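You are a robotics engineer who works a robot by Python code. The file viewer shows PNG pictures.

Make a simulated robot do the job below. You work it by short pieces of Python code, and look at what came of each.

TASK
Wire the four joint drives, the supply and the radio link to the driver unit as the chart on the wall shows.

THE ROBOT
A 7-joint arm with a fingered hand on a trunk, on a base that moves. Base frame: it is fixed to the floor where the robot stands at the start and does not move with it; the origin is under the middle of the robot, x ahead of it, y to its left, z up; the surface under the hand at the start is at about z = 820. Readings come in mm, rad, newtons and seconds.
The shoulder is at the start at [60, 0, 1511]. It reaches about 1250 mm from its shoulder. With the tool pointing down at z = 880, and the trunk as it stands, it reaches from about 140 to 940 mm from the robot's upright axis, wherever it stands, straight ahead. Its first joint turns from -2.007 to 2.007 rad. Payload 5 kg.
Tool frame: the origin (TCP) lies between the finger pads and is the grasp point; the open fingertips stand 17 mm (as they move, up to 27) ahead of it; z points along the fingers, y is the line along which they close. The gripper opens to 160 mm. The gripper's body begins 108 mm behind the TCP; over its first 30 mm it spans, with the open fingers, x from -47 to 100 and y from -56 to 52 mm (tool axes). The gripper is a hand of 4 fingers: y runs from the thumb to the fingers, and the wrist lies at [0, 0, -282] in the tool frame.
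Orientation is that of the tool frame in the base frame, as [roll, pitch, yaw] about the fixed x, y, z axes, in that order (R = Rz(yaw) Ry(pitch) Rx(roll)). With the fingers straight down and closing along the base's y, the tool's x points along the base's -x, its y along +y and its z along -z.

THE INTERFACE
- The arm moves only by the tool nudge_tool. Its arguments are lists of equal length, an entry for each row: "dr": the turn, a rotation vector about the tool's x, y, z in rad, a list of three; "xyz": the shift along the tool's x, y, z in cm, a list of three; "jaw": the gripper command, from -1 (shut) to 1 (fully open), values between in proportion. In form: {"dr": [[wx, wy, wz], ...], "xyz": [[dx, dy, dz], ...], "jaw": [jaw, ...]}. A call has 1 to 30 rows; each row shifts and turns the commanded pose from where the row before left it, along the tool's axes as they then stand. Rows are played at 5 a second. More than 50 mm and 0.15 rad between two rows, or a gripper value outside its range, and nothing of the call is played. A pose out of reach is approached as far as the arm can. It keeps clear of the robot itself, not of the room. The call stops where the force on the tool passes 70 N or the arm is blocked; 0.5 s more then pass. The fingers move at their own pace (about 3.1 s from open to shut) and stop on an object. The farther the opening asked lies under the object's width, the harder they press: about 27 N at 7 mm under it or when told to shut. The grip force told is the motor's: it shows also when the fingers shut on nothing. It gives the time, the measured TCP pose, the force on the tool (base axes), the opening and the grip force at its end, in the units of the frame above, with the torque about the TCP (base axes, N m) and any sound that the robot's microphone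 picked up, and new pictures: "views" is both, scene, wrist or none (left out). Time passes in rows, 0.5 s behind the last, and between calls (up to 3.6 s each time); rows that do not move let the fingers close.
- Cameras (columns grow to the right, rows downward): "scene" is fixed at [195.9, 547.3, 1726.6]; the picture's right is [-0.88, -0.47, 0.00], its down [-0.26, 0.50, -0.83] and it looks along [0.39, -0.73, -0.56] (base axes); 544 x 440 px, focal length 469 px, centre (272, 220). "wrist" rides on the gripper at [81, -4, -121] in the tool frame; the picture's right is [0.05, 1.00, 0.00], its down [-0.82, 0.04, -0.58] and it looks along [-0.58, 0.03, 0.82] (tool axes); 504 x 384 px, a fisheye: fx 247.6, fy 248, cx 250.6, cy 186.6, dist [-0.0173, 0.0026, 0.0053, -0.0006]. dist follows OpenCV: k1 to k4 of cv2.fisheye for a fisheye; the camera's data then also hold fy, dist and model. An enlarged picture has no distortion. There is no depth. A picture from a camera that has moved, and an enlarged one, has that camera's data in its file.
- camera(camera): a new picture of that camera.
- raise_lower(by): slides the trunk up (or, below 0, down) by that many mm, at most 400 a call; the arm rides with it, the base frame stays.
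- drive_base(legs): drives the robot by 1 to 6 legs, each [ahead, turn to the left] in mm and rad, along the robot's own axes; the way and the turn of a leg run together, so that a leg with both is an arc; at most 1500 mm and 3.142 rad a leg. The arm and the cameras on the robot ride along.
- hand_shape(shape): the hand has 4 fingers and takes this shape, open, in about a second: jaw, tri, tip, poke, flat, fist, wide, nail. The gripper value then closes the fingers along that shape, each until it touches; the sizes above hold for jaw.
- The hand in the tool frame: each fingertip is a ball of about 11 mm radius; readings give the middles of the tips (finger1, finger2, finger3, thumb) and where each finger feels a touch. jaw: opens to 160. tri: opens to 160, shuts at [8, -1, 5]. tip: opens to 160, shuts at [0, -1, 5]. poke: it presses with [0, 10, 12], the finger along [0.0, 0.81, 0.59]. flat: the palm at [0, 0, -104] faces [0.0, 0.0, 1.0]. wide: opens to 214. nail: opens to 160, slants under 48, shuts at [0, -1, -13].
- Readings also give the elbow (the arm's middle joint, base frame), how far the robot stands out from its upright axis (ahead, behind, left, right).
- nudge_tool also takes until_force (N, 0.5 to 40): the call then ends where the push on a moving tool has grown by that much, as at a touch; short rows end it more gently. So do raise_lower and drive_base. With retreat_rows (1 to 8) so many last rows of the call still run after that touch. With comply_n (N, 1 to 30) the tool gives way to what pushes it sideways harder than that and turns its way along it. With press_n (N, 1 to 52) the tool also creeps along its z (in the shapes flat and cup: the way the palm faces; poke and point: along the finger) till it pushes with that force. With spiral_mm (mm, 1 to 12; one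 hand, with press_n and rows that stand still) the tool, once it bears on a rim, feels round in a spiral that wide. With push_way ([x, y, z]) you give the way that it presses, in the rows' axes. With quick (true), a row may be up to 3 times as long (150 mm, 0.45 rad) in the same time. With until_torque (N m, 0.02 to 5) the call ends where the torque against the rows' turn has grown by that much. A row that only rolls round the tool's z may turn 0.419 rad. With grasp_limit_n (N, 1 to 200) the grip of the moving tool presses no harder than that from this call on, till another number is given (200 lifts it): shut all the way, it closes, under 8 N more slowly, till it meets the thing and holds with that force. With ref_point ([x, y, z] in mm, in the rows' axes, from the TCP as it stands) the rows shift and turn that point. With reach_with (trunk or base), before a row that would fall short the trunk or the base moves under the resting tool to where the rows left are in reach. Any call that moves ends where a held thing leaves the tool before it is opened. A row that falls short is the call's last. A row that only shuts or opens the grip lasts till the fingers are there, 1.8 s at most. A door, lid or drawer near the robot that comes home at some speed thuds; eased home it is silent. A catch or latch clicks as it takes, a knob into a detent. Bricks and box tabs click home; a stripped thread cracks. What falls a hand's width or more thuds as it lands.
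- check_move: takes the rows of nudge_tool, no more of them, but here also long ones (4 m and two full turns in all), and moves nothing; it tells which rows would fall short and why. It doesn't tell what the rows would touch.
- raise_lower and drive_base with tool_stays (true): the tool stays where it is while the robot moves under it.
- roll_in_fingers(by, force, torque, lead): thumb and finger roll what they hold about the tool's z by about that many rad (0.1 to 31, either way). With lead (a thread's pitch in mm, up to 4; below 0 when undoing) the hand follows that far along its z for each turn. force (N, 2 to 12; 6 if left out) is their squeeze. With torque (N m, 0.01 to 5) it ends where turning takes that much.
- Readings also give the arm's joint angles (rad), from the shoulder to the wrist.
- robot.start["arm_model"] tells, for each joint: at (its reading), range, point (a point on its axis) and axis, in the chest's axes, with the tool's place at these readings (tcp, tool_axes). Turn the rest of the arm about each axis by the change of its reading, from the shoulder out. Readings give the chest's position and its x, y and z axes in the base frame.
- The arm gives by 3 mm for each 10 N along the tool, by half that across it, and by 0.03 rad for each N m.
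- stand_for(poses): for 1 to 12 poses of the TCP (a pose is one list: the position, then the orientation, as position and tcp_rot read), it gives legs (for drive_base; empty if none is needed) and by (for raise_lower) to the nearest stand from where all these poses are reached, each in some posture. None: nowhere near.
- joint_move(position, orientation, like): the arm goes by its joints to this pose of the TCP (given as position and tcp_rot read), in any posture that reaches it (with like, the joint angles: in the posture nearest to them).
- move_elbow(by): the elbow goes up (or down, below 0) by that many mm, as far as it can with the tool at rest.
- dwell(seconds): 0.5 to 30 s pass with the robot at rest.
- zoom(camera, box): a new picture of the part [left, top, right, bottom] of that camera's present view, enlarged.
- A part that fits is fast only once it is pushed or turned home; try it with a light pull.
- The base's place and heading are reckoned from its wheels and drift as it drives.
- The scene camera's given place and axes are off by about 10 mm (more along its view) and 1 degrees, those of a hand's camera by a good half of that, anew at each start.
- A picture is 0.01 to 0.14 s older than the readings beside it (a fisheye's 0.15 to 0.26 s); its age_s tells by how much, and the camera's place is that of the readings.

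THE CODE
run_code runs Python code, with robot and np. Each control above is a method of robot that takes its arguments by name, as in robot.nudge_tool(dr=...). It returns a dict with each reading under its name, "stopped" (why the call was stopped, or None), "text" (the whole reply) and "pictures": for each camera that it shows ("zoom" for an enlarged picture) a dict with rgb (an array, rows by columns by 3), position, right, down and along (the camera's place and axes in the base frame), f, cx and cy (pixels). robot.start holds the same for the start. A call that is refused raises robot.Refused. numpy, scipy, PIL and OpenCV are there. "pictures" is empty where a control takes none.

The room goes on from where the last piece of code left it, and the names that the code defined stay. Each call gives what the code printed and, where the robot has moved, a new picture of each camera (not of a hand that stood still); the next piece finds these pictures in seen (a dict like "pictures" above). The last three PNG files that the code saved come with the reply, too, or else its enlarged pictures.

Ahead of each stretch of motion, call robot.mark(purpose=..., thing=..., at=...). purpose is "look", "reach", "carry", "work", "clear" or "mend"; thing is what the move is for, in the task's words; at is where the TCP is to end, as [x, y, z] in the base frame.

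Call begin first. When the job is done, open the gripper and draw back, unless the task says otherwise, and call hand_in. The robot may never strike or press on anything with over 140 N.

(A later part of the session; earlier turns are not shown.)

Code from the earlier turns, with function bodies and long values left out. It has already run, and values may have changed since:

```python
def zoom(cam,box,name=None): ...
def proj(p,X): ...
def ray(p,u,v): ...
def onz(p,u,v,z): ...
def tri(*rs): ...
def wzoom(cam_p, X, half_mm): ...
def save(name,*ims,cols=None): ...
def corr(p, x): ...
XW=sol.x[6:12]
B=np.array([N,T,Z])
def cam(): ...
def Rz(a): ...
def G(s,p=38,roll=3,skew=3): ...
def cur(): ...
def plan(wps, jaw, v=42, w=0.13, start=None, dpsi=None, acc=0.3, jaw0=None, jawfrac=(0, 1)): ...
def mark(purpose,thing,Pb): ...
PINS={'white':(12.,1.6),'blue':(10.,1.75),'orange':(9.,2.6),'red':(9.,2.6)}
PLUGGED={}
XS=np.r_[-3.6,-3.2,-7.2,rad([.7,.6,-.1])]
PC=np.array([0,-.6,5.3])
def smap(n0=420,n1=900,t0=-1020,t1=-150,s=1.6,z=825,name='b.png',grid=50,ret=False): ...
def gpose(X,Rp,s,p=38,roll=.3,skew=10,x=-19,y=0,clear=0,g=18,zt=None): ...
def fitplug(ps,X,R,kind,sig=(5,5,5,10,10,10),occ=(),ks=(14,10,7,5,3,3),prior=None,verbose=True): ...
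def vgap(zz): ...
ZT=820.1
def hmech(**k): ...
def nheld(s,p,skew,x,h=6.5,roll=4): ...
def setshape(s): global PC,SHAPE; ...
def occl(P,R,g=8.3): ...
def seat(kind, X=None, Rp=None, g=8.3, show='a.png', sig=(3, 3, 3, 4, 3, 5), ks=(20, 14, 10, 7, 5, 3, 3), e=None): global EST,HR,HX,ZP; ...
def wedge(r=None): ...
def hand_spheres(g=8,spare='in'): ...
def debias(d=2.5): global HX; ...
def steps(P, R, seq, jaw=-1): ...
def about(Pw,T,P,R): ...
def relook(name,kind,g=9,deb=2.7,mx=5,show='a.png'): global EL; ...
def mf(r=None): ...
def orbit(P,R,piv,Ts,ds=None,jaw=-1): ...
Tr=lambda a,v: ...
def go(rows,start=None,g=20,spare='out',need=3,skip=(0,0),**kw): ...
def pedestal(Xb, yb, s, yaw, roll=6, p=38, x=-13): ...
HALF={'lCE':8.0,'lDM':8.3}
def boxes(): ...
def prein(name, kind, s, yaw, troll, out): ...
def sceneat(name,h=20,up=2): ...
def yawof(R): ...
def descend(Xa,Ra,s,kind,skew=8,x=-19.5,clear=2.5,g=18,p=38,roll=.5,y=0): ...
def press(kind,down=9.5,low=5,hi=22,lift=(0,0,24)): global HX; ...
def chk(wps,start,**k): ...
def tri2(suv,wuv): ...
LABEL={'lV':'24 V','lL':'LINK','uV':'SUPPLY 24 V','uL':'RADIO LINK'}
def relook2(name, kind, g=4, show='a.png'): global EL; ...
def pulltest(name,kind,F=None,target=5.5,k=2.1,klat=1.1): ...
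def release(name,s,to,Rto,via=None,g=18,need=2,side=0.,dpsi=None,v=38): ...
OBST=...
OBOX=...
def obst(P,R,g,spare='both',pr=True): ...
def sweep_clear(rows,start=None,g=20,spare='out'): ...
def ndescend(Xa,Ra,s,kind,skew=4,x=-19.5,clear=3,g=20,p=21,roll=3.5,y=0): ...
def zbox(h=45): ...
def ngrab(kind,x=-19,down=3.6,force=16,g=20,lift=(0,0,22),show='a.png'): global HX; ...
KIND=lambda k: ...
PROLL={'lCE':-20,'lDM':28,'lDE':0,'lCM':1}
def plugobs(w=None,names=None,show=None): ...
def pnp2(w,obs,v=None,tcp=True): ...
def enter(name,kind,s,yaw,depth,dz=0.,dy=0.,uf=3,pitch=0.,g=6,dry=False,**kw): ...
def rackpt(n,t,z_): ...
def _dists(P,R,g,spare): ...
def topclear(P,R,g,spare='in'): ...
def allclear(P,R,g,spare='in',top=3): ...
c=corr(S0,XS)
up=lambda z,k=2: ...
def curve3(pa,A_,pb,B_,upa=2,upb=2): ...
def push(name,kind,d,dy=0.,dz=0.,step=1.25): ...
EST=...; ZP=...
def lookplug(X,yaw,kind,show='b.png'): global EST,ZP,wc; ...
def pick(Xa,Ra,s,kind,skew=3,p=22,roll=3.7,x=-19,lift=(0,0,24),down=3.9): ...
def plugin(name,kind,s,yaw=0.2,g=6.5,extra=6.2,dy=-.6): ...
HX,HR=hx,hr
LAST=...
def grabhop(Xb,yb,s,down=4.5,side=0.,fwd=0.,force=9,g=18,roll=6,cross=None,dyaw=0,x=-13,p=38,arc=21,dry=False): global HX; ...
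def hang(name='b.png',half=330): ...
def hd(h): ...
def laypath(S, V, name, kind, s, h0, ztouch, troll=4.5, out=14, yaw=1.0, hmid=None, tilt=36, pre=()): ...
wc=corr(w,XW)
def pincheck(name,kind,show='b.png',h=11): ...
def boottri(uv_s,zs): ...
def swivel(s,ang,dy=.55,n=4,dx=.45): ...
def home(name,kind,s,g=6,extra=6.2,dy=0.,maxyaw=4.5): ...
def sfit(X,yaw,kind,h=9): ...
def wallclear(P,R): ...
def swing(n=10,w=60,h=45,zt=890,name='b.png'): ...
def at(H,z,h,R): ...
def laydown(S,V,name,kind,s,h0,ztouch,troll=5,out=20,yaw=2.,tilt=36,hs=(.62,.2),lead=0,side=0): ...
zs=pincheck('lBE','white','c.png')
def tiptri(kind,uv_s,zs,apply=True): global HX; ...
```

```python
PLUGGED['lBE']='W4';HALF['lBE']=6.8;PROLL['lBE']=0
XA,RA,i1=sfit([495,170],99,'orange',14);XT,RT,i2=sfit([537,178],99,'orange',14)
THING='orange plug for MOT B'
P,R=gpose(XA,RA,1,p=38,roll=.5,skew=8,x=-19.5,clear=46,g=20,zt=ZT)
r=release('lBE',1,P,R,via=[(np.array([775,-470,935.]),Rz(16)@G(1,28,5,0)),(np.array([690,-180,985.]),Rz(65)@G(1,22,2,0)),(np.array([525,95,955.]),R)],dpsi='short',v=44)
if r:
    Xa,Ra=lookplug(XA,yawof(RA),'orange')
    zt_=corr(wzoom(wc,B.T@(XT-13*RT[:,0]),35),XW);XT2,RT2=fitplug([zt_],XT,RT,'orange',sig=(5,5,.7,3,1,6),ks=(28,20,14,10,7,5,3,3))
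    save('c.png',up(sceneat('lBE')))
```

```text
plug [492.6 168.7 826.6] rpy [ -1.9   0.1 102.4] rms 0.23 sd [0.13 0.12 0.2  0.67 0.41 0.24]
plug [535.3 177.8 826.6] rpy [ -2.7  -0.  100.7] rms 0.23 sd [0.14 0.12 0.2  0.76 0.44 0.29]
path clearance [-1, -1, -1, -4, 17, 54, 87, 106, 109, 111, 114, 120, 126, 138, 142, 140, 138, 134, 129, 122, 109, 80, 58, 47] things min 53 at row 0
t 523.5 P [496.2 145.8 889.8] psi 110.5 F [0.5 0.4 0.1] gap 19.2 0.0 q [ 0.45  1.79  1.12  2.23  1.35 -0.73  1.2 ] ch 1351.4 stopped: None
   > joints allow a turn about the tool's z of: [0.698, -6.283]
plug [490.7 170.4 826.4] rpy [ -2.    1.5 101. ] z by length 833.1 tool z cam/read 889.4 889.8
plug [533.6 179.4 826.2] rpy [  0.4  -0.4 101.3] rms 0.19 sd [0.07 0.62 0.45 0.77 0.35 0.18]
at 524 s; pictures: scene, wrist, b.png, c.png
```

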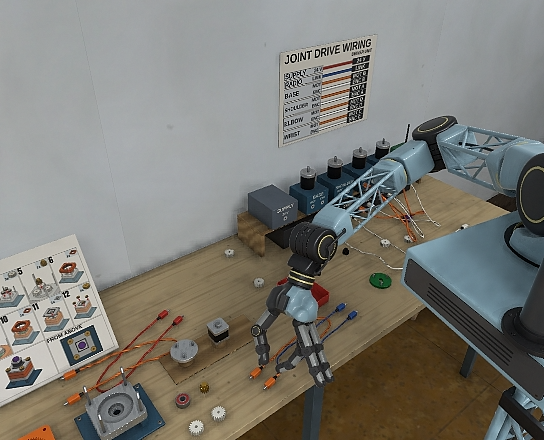

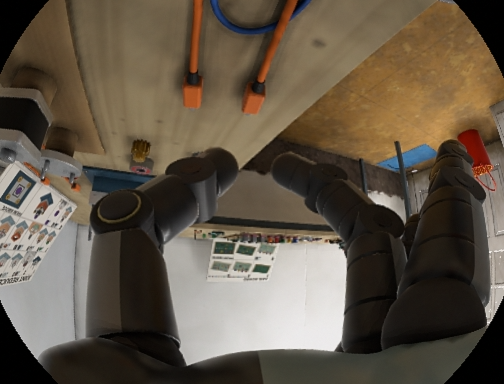

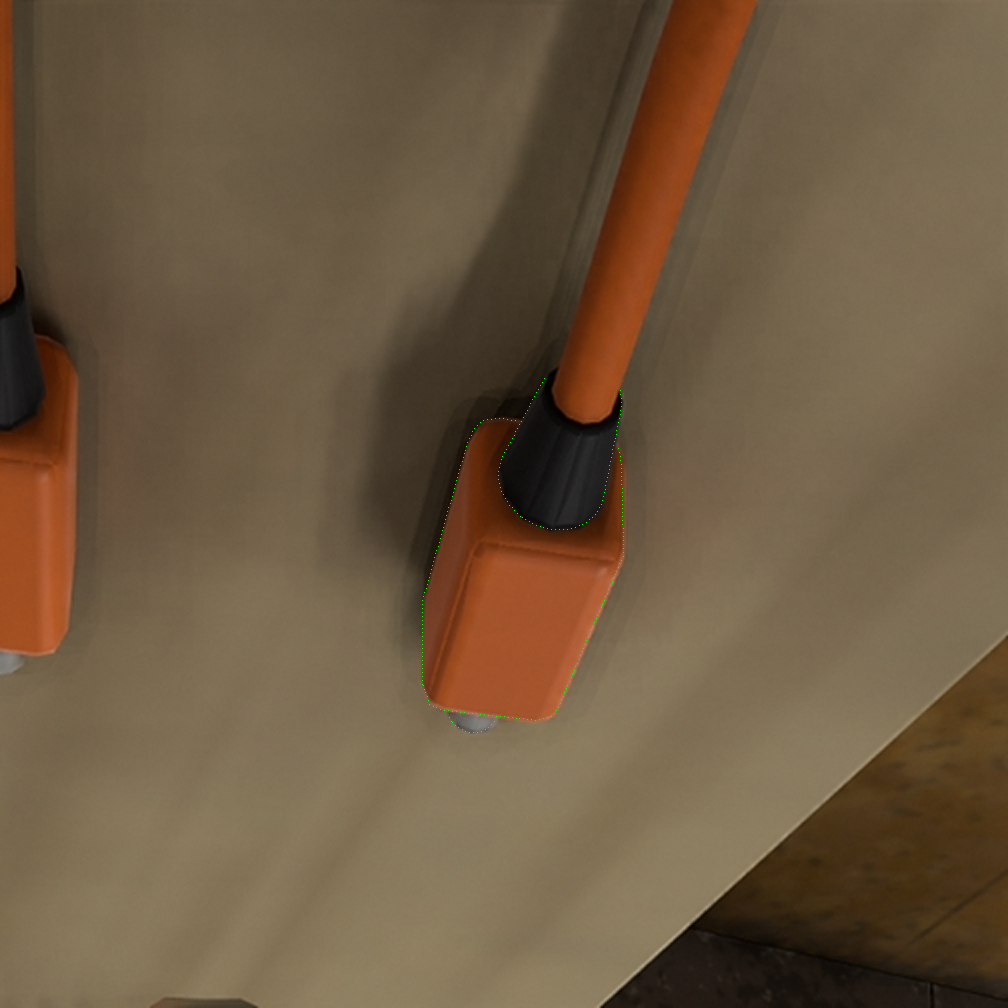

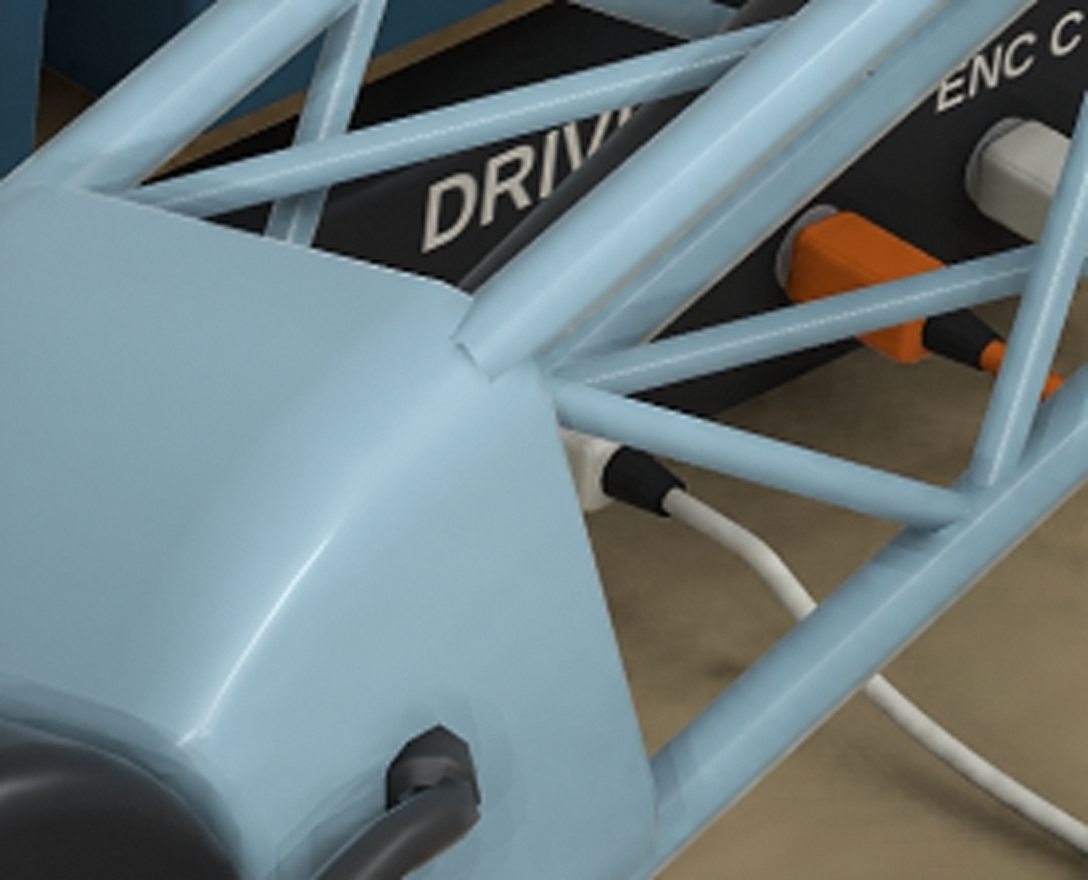

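```python
print('elbow',B@np.array(LAST['elbow']))
dT=(XT2-Xa)*[1,1,0];Xa[2]=826.6
X,Rp=descend(Xa,Ra,1,'orange',skew=8,p=38,roll=.5)
XT2=X+dT
grabhop(XT2,yawof(RT2),1,cross=5,roll=6,p=38,dry=True)
```

```text
elbow [ 570.7 -464.8 1224.5]
path clearance [44, 34, 19, 8, 3] things min 61 at row 0
t 525.0 P [494.8 148.4 842.6] psi 108.6 F [-0.5 -0.1 -0.5] gap 18.5 0.1 q [ 0.44  1.84  1.05  2.17  1.27 -0.69  1.23] ch 1351.4 stopped: None
   > joints allow a turn about the tool's z of: [0.175, -6.283]
plug [491.7 168.8 825.7] rpy [ -1.2   2.3 101. ] | pinch in plug axes [-18.3  -0.6  12.6] tool y in plug axes (skew,roll) 8.0 1.7 tilt 40.0 | tool [495.9 148.1 843.2]
path clearance [1, -1, -1, -1, 4, 14, 20, 20, 17, 13, 13] things min 18 at row 9
pinch x -18.123967891758163 | at pedestal sparenail/table 8.8, thnail/table 11.2, spare/table 11.4
at 525 s; pictures: scene, wrist, a.png
```

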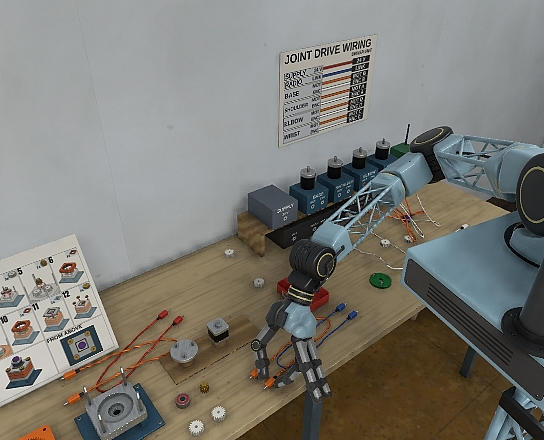

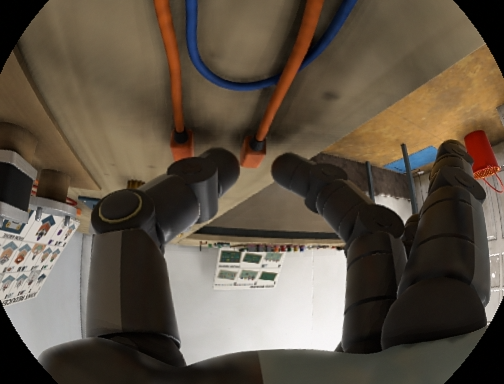

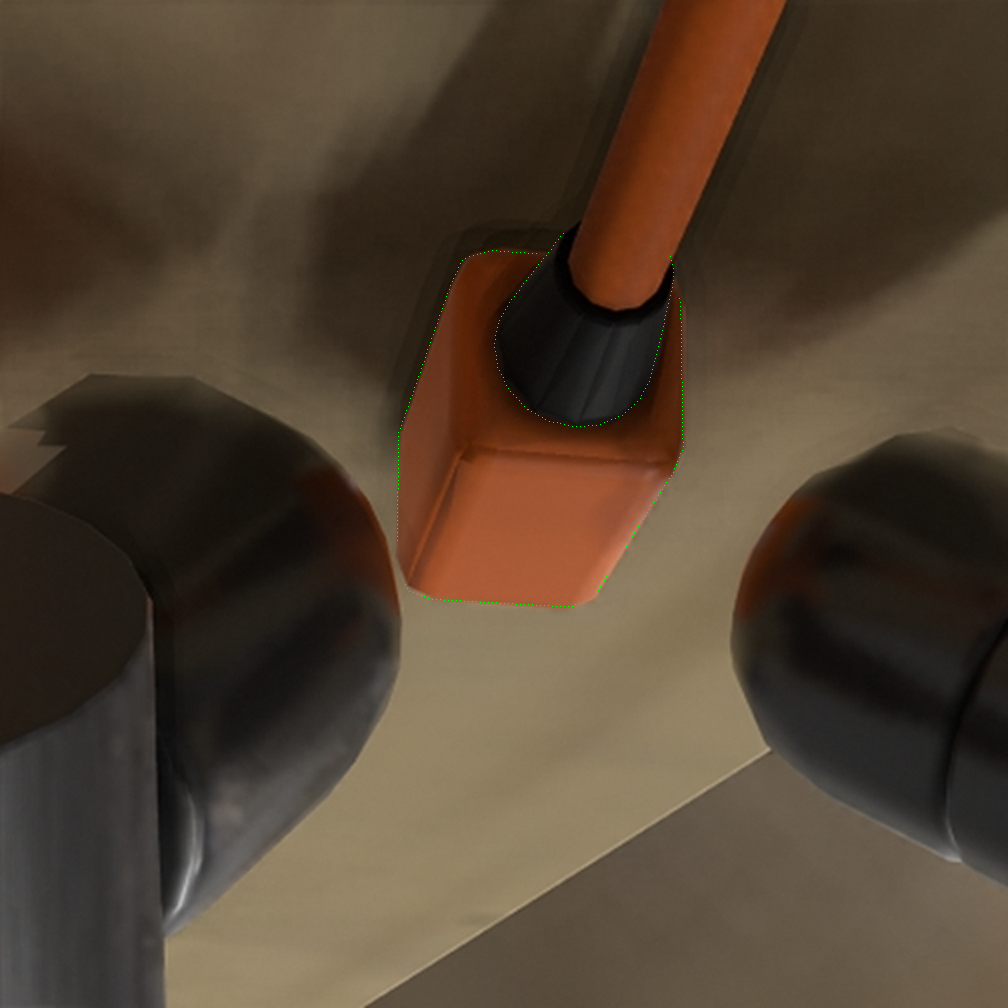

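```python
r=grabhop(XT2,yawof(RT2),1,cross=7,roll=6,p=37,down=4.8,fwd=-.6)
X,Rp=seat('orange',g=8,sig=(3,3,2,6,4,6),ks=(24,14,10,7,5,3,3))
print('pinch',EST[0]+EST[1]@PC,'twin centre',XT2-13*RT2[:,0])
```

```text
path clearance [1, -2, -2, -2, 4, 13, 19, 19, 17, 13, 13] things min 16 at row 9
pinch x -18.711999998074806 | at pedestal sparenail/table 9.2, thnail/table 11.1, spare/table 11.8
t 528.3 P [536.1 163.2 854.8] psi 106.4 F [ 0.4 -0.4 -0.5] gap 9.3 3.7 q [ 0.38  1.81  1.13  2.06  1.52 -0.74  1.11] ch 1348.8 stopped: None
   > touch: [-, [1.3, 5.6, 6.1], -, [0.7, -6.4, 7.1]]
   > joints allow a turn about the tool's z of: [1.745, -4.014]
   wedge: f2 x 8 z 1 deg (r 8.9) | th x 4 z 17 deg (r 11.5)
plug [530.3 183.1 841. ] rpy [  7.    2.4 102.5] | pinch in plug axes [-18.6  -0.7   8.3] tool y in plug axes (skew,roll) 6.1 -1.4 tilt 38.9 | tool [536.7 162.5 854.2]
pinch [535.9 165.6 849.9] twin centre [537.1 165.  825.6]
at 528 s; pictures: scene, wrist, a.png
```

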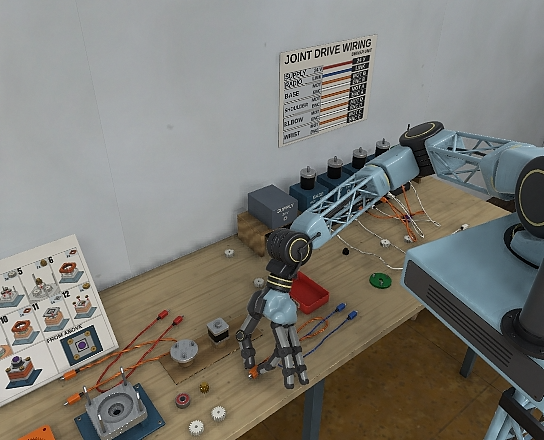

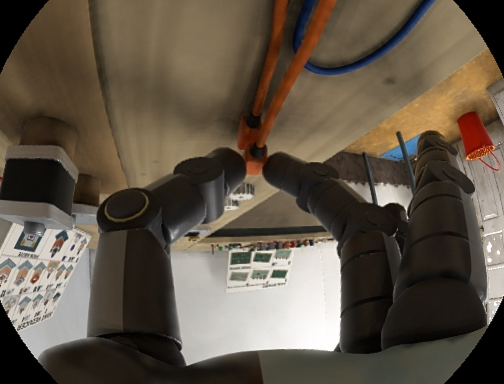

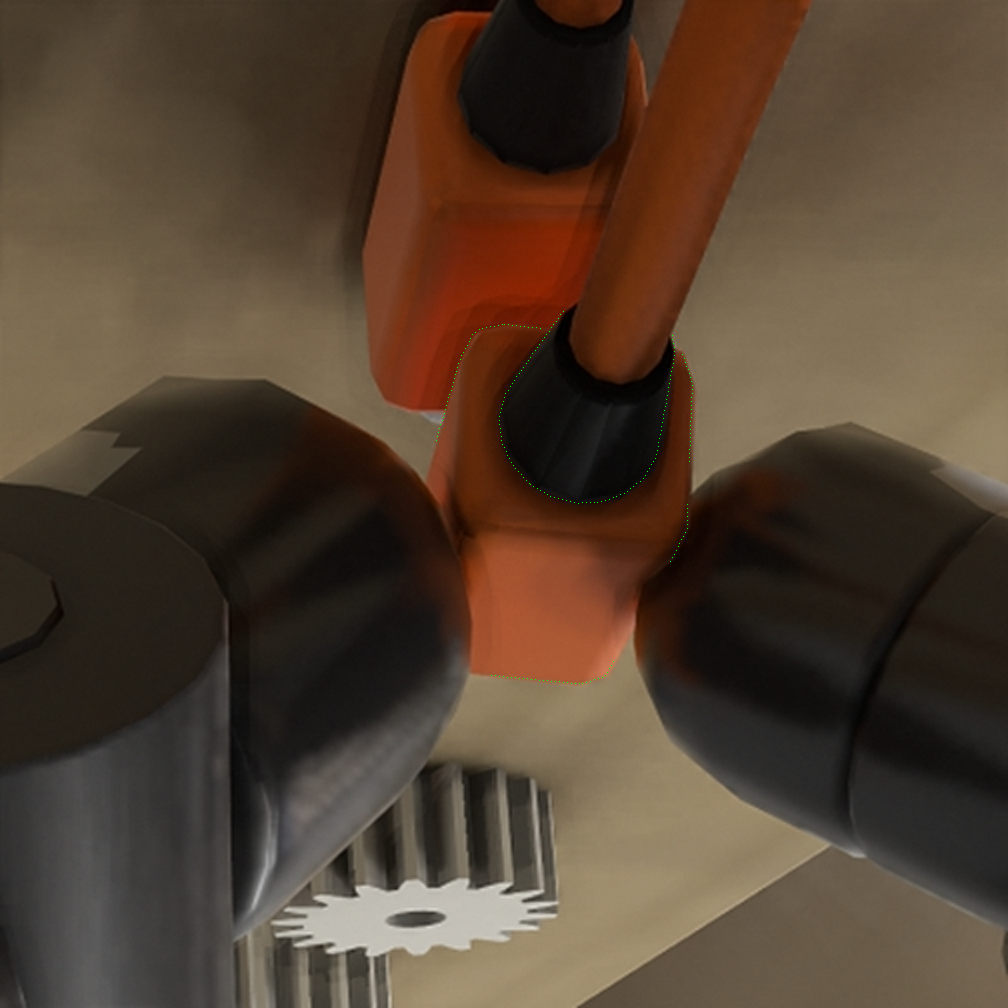

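```python
X,Rp=press('orange',down=10,lift=(0,-5,24))
smap(420,680,-300,300,2.6,824,'b.png')
```

```text
t 529.6 P [536.8 163.3 846. ] psi 106.3 F [0.3 0.3 0.1] gap 9.3 3.1 q [ 0.38  1.83  1.12  2.05  1.51 -0.74  1.1 ] ch 1347.5 stopped: None
   > touch: [-, [-0.2, 5.4, 5.0], -, [0.1, -7.0, 5.3]]
   > joints allow a turn about the tool's z of: [1.745, -4.014]
   wedge: f2 x -2 z -5 deg (r 7.7) | th x -4 z 12 deg (r 9.8)
t 531.0 P [535.6 158.5 868.7] psi 106.4 F [-0.2 -0.4 -1.3] gap 7.7 9.7 q [ 0.39  1.79  1.15  2.08  1.53 -0.75  1.11] ch 1347.6 stopped: None
   > touch: [-, [-0.4, 6.2, 4.6], -, [0.3, -6.8, 3.7]]
   > joints allow a turn about the tool's z of: [1.745, -4.014]
   wedge: f2 x -8 z -8 deg (r 5.5) | th x 8 z 5 deg (r 8.4)
[[29.8, 94.6, 5.0], [0.4, 11.6, 5.4], [-31.3, 95.0, 4.0], [-0.9, -15.1, 3.0]]
plug [531.1 179.1 864.4] rpy [  0.7  -1.4 102.7] | pinch in plug axes [-18.1  -1.3   0.6] tool y in plug axes (skew,roll) 5.6 5.2 tilt 35.4 | tool [537.2 158.7 868.8]
at 531 s; pictures: scene, wrist, a.png, b.png
```

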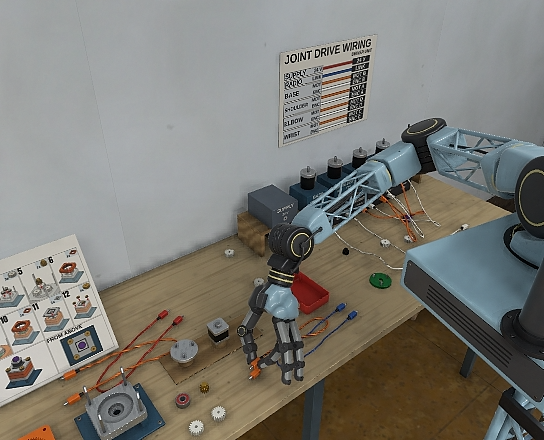

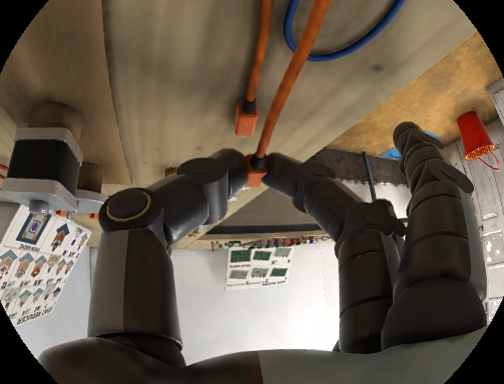

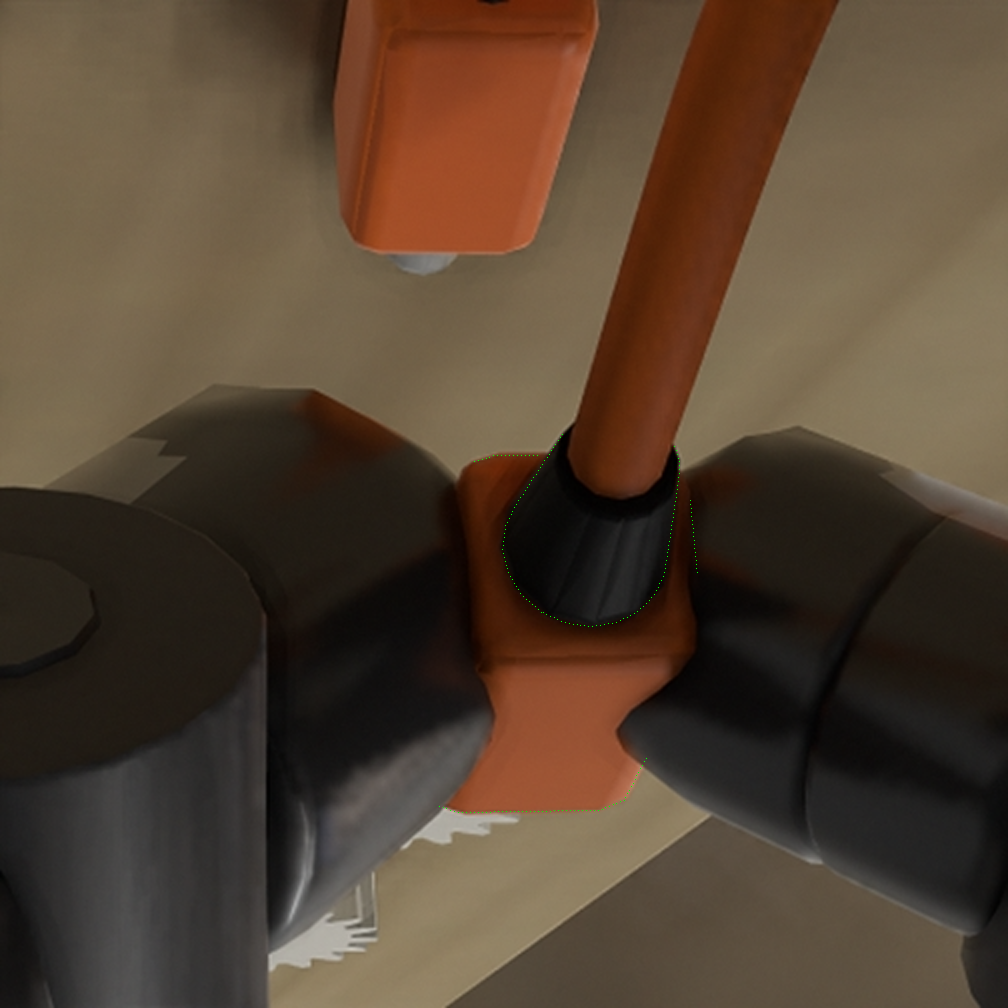

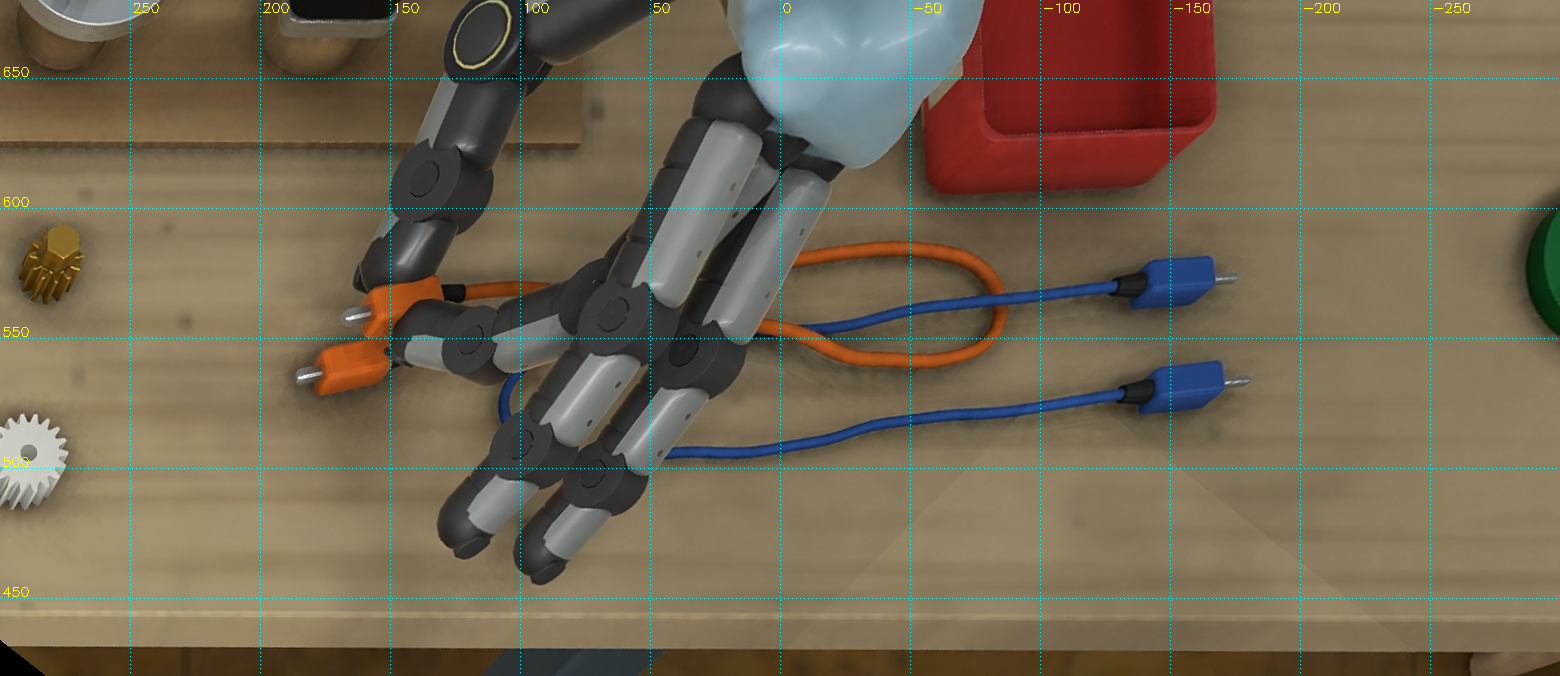

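```python
def atb(Bt,h,R): return np.array(Bt,float)+16*hd(h)-R@PC
def Rh_(h,t=35): return Rz(h+5)@G(1,t,4,0)
wp=[(atb([522,100,975],112,Rh_(112)),Rh_(112)),(atb([495,10,1050],135,Rh_(135)),Rh_(135)),(atb([475,-90,1085],158,Rh_(158)),Rh_(158)),(atb([478,-160,1135],168,Rh_(168)),Rh_(168))]
rows=plan(wp,-1,v=24,acc=.25,dpsi='short')
mark('carry',THING+' (draw its cord out from under the blue cable)',wp[-1][0])
r=go(rows,g=7,spare='in',grasp_limit_n=27);wedge();print('elbow',B@np.array(LAST['elbow']))
def sview(X,h=60,name='b.png'):
    uv=proj(c,B.T@np.array(X,float));z=corr(zoom('scene',[int(max(0,uv[0]-h*1.24)),int(max(0,uv[1]-h)),int(min(544,uv[0]+h*1.24)),int(min(440,uv[1]+h))]),XS);save(name,up(z));return z
z=sview([540,-30,880],70)
```

```text
path clearance [30, 41, 58, 79, 100, 119, 139, 156, 171, 185, 197, 208, 217, 223, 229, 236, 245, 257, 270, 281, 289, 293] things min 21 at row 0
t 536.2 P [ 465.8 -156.9 1139.2] psi 171.6 F [ 1.2 -1.5 -0.2] gap 7.3 12.5 q [ 0.78  1.51  1.57  2.3   2.22 -1.67 -0.08] ch 1356.7 stopped: None
   > touch: [-, [-0.3, 6.9, 4.8], -, [-0.1, -6.9, 4.0]]
   > joints allow a turn about the tool's z of: [3.84, -1.222]
   wedge: f2 x -8 z -7 deg (r 4.8) | th x 6 z 7 deg (r 8.3)
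elbow [ 477.4 -599.8 1384.7]
at 537 s; pictures: scene, wrist, b.png
```

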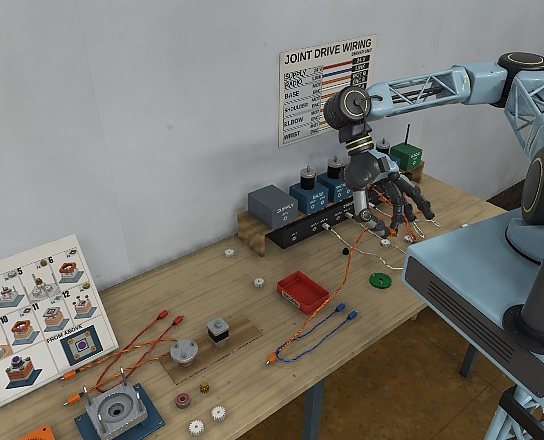

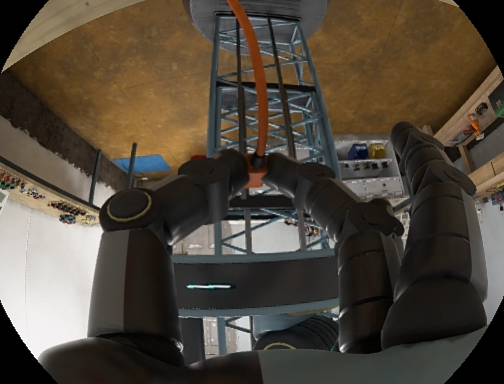

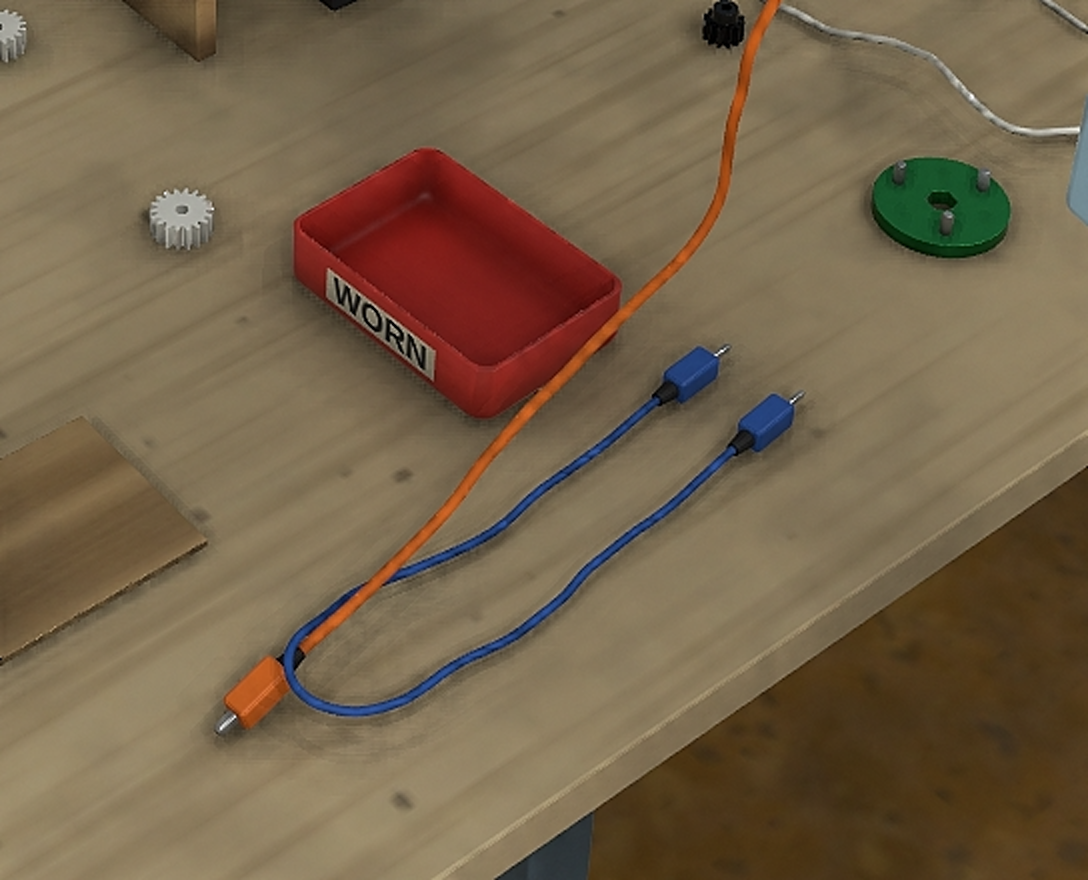

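```python
wp=[(atb([510,-200,1215],168,Rh_(168)),Rh_(168))]
rows=plan(wp,-1,v=20,acc=.3,dpsi='short')
r=go(rows,g=7,spare='in');wedge()
z=sview([540,-30,880],70)
```

```text
path clearance [297, 306, 319, 333, 333, 328, 324, 323] things min 282 at row 0
t 542.2 P [ 495.6 -196.5 1221.2] psi 171.5 F [ 0.3 -0.3  0.1] gap 7.4 12.2 q [ 0.85  1.38  1.67  2.21  2.37 -1.75 -0.2 ] ch 1357.1 stopped: None
   > touch: [-, [-0.2, 6.5, 4.7], -, [-0.1, -5.7, 3.7]]
   > joints allow a turn about the tool's z of: [4.014, -2.967]
   wedge: f2 x -5 z -13 deg (r 6.2) | th x 5 z 4 deg (r 9.5)
at 543 s; pictures: scene, wrist, b.png
```

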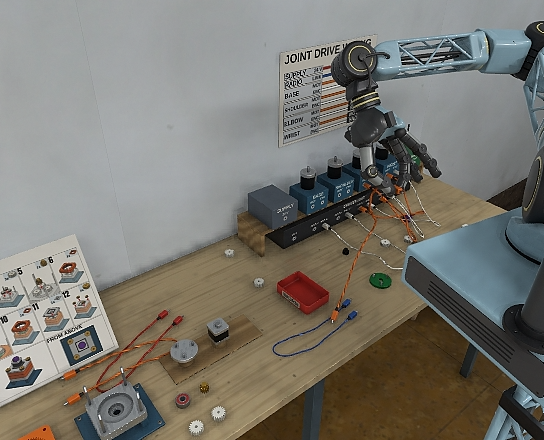

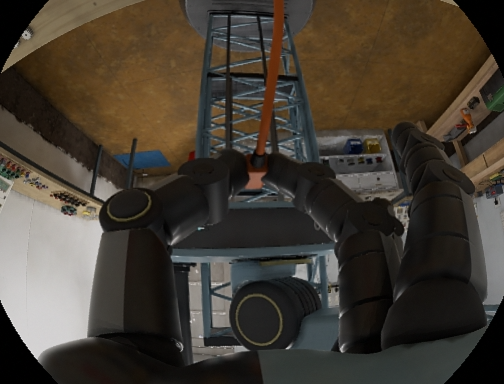

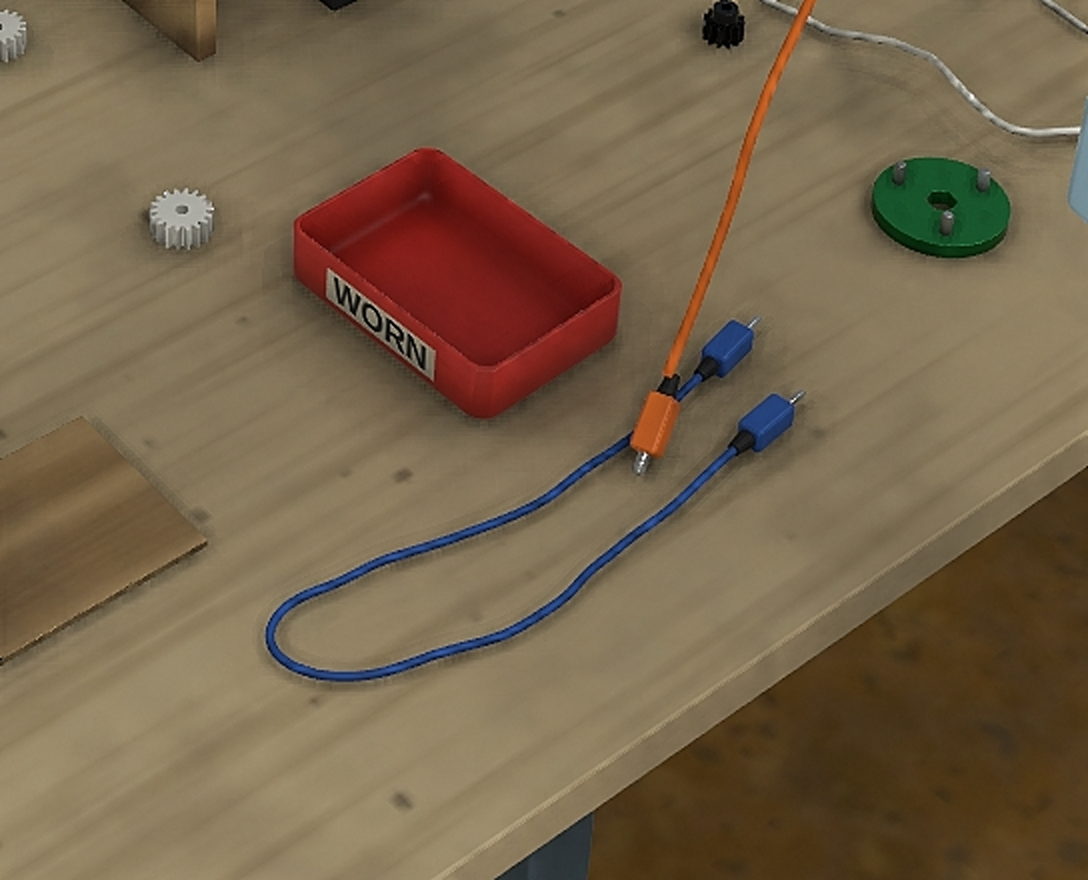

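```python
z=sview([540,-100,1020],110)
z1=sview([548,-85,835],20,'a.png')
P,R=cur();print(P+R@PC-16*(R@HR)[:,0])
```

```text
[ 508.2 -199.3 1217. ]
at 544 s; pictures: b.png, a.png
```

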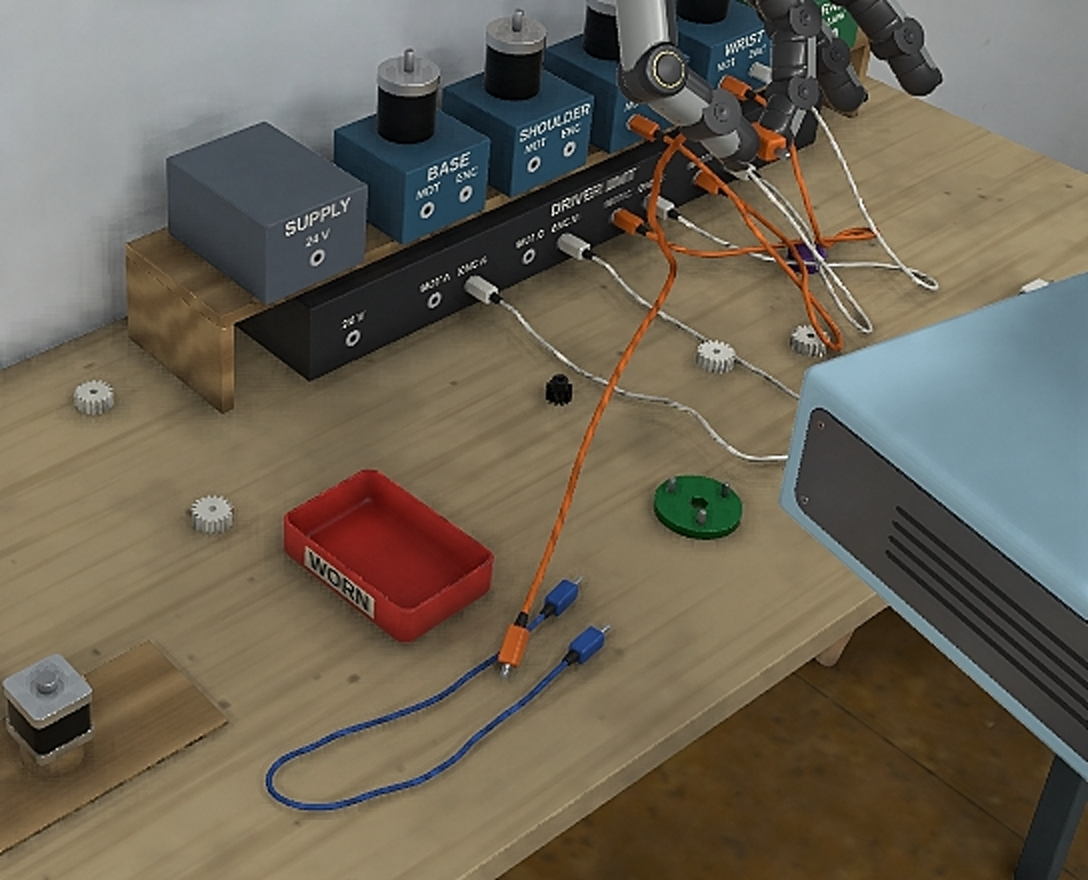

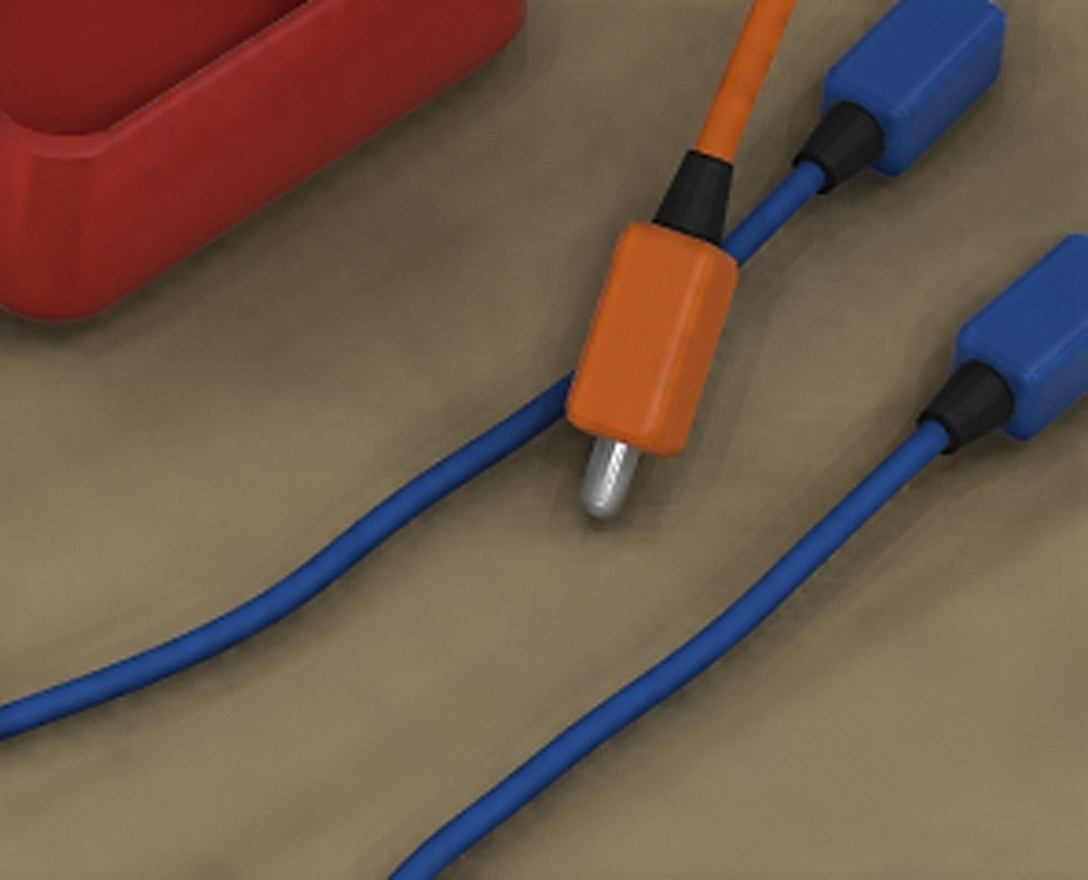

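```python
import inspect
print(PLUGGED,HALF,PROLL,PINS,PC,HR,OBST,OBOX,LABEL,sep='\n')
z=corr(zoom('scene',[0,0,544,440]),XS);save('a.png',up(z));hang()
print(cur())
```

```text
{'lCE': 'W2', 'lDM': 'orange', 'lDE': 'W3', 'lCM': 'O3', 'uEM': 'O1', 'uEE': 'W3', 'uWM': 'O3', 'uWE': 'W2', 'lAE': 'W1', 'lBE': 'W4'}
{'lCE': 8.0, 'lDM': 8.3, 'lDE': 6.8, 'lCM': 6.8, 'uEM': 8.5, 'uEE': 8.5, 'uWM': 8.5, 'uWE': 8.5, 'lAE': 6.8, 'lBE': 6.8}
{'lCE': -20, 'lDM': 28, 'lDE': 0, 'lCM': 1, 'uEM': -32, 'uEE': 35, 'uWM': 36, 'uWE': 34, 'lAE': -1, 'lBE': 0}
{'white': (13.9, 1.7), 'blue': (10.0, 1.75), 'orange': (9.5, 2.7), 'red': (9.5, 2.7)}
[ 0.  -0.6  5.3]
[[-0.8 -0.  -0.6]
 [-0.1  1.   0.1]
 [ 0.6  0.1 -0.8]]
{'cap': (734, -645, 15.5, 22), 'gear1': (655, -553, 16, 15), 'gear2': (688, -474, 16, 15), 'pinion': (730, -337, 11, 25), 'disc': (577, -325, 35, 28), 'gear3': (785, -20, 16, 15), 'gear4': (945, -40, 16, 15), 'motor': (660, 180, 30, 95), 'carrier': (660, 275, 34, 75), 'bearing': (570, 338, 17, 20), 'brass': (570, 283, 13, 25), 'gear5': (497, 345, 17, 15), 'gear6': (497, 290, 17, 15)}
{'tray': ((603, 740), (-152, -48), (820, 858)), 'board': ((622, 712), (76, 327), (820, 832)), 'gearbox': ((550, 685), (390, 542), (820, 905)), 'easel': ((800, 1030), (380, 800), (820, 1150))}
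{'lV': '24 V', 'lL': 'LINK', 'uV': 'SUPPLY 24 V', 'uL': 'RADIO LINK', 'lAM': 'MOT A', 'lAE': 'ENC A', 'lBM': 'MOT B', 'lBE': 'ENC B', 'lCM': 'MOT C', 'lCE': 'ENC C', 'lDM': 'MOT D', 'lDE': 'ENC D', 'uBM': 'BASE MOT', 'uBE': 'BASE ENC', 'uSM': 'SHOULDER MOT', 'uSE': 'SHOULDER ENC', 'uEM': 'ELBOW MOT', 'uEE': 'ELBOW ENC', 'uWM': 'WRIST MOT', 'uWE': 'WRIST ENC'}
(array([ 495.6, -196.5, 1221.2]), array([[ 0.8, -0.1, -0.6],
       [-0.1, -1. ,  0. ],
       [-0.6,  0.1, -0.8]]))
at 544 s; pictures: a.png, b.png
```

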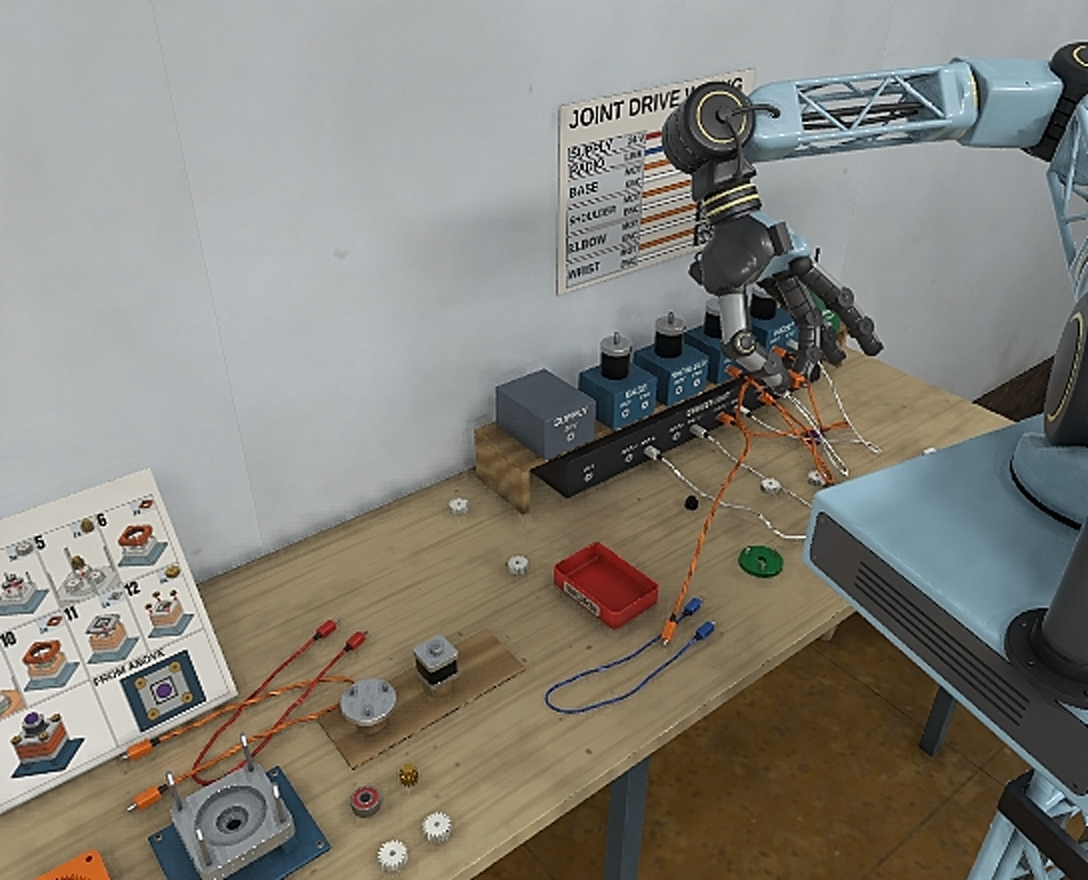

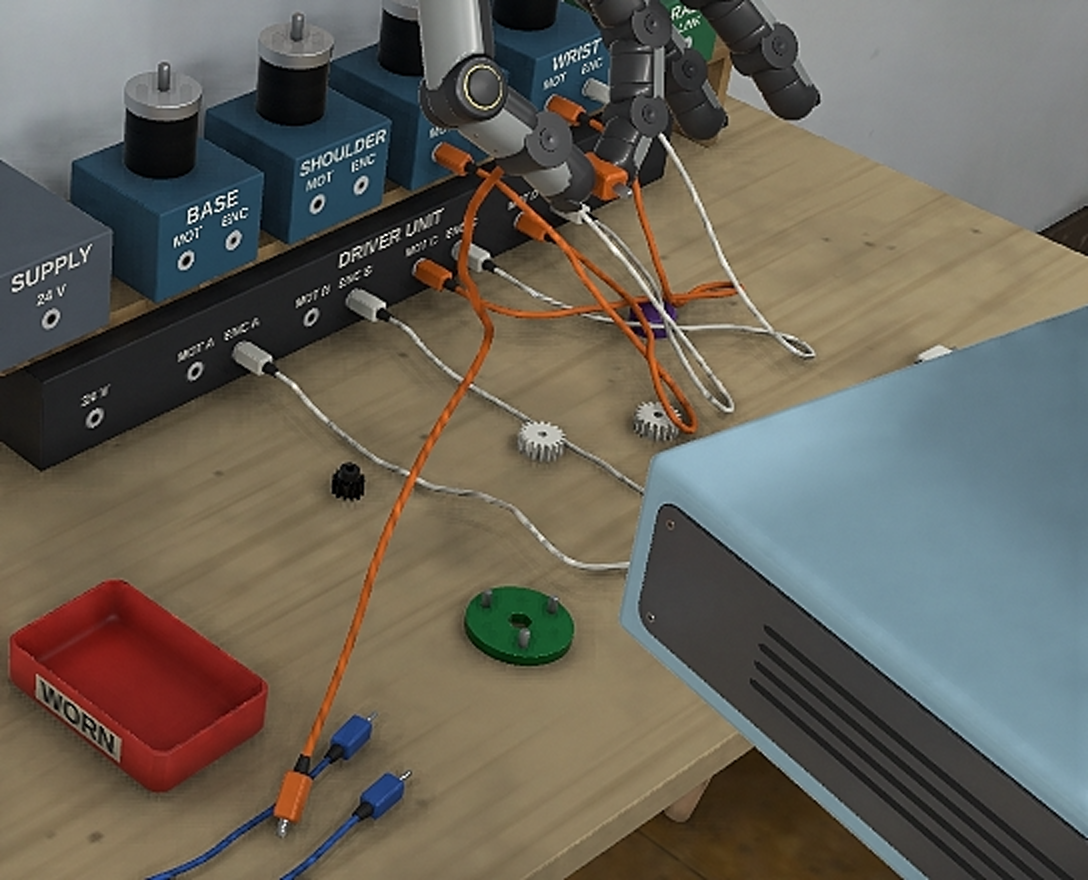

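```python
w=cam();wc=corr(w,XW);save('a.png',up(w))
print(proj(wc,B.T@np.array([548,-80,830.])))
z=sview([548,-85,840],h=22)
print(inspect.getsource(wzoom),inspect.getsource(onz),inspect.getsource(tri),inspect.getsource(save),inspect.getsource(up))
print(B@onz(z,283*544/1088,0,820) if False else '')
```

```text
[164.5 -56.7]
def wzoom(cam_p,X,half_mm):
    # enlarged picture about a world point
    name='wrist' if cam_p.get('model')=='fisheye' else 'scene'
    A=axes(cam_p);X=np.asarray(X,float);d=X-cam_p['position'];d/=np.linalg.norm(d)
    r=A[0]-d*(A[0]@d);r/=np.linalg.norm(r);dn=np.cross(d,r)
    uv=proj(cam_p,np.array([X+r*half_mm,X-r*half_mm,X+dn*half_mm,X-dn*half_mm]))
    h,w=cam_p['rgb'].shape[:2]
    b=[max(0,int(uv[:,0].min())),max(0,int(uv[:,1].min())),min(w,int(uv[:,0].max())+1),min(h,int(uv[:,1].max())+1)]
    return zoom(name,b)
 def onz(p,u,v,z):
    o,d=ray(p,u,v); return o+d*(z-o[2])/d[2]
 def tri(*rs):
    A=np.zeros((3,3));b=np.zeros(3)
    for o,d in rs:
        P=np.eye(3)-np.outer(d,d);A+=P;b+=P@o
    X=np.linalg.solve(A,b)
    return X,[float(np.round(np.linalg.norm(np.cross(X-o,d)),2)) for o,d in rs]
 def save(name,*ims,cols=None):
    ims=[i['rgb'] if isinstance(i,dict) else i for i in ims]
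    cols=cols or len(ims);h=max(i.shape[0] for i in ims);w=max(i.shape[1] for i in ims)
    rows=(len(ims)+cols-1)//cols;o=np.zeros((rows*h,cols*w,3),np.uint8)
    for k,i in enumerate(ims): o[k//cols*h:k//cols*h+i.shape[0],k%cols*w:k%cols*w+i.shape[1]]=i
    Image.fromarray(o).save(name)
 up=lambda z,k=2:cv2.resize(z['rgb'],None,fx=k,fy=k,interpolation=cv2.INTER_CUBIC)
at 544 s; pictures: a.png, b.png
```

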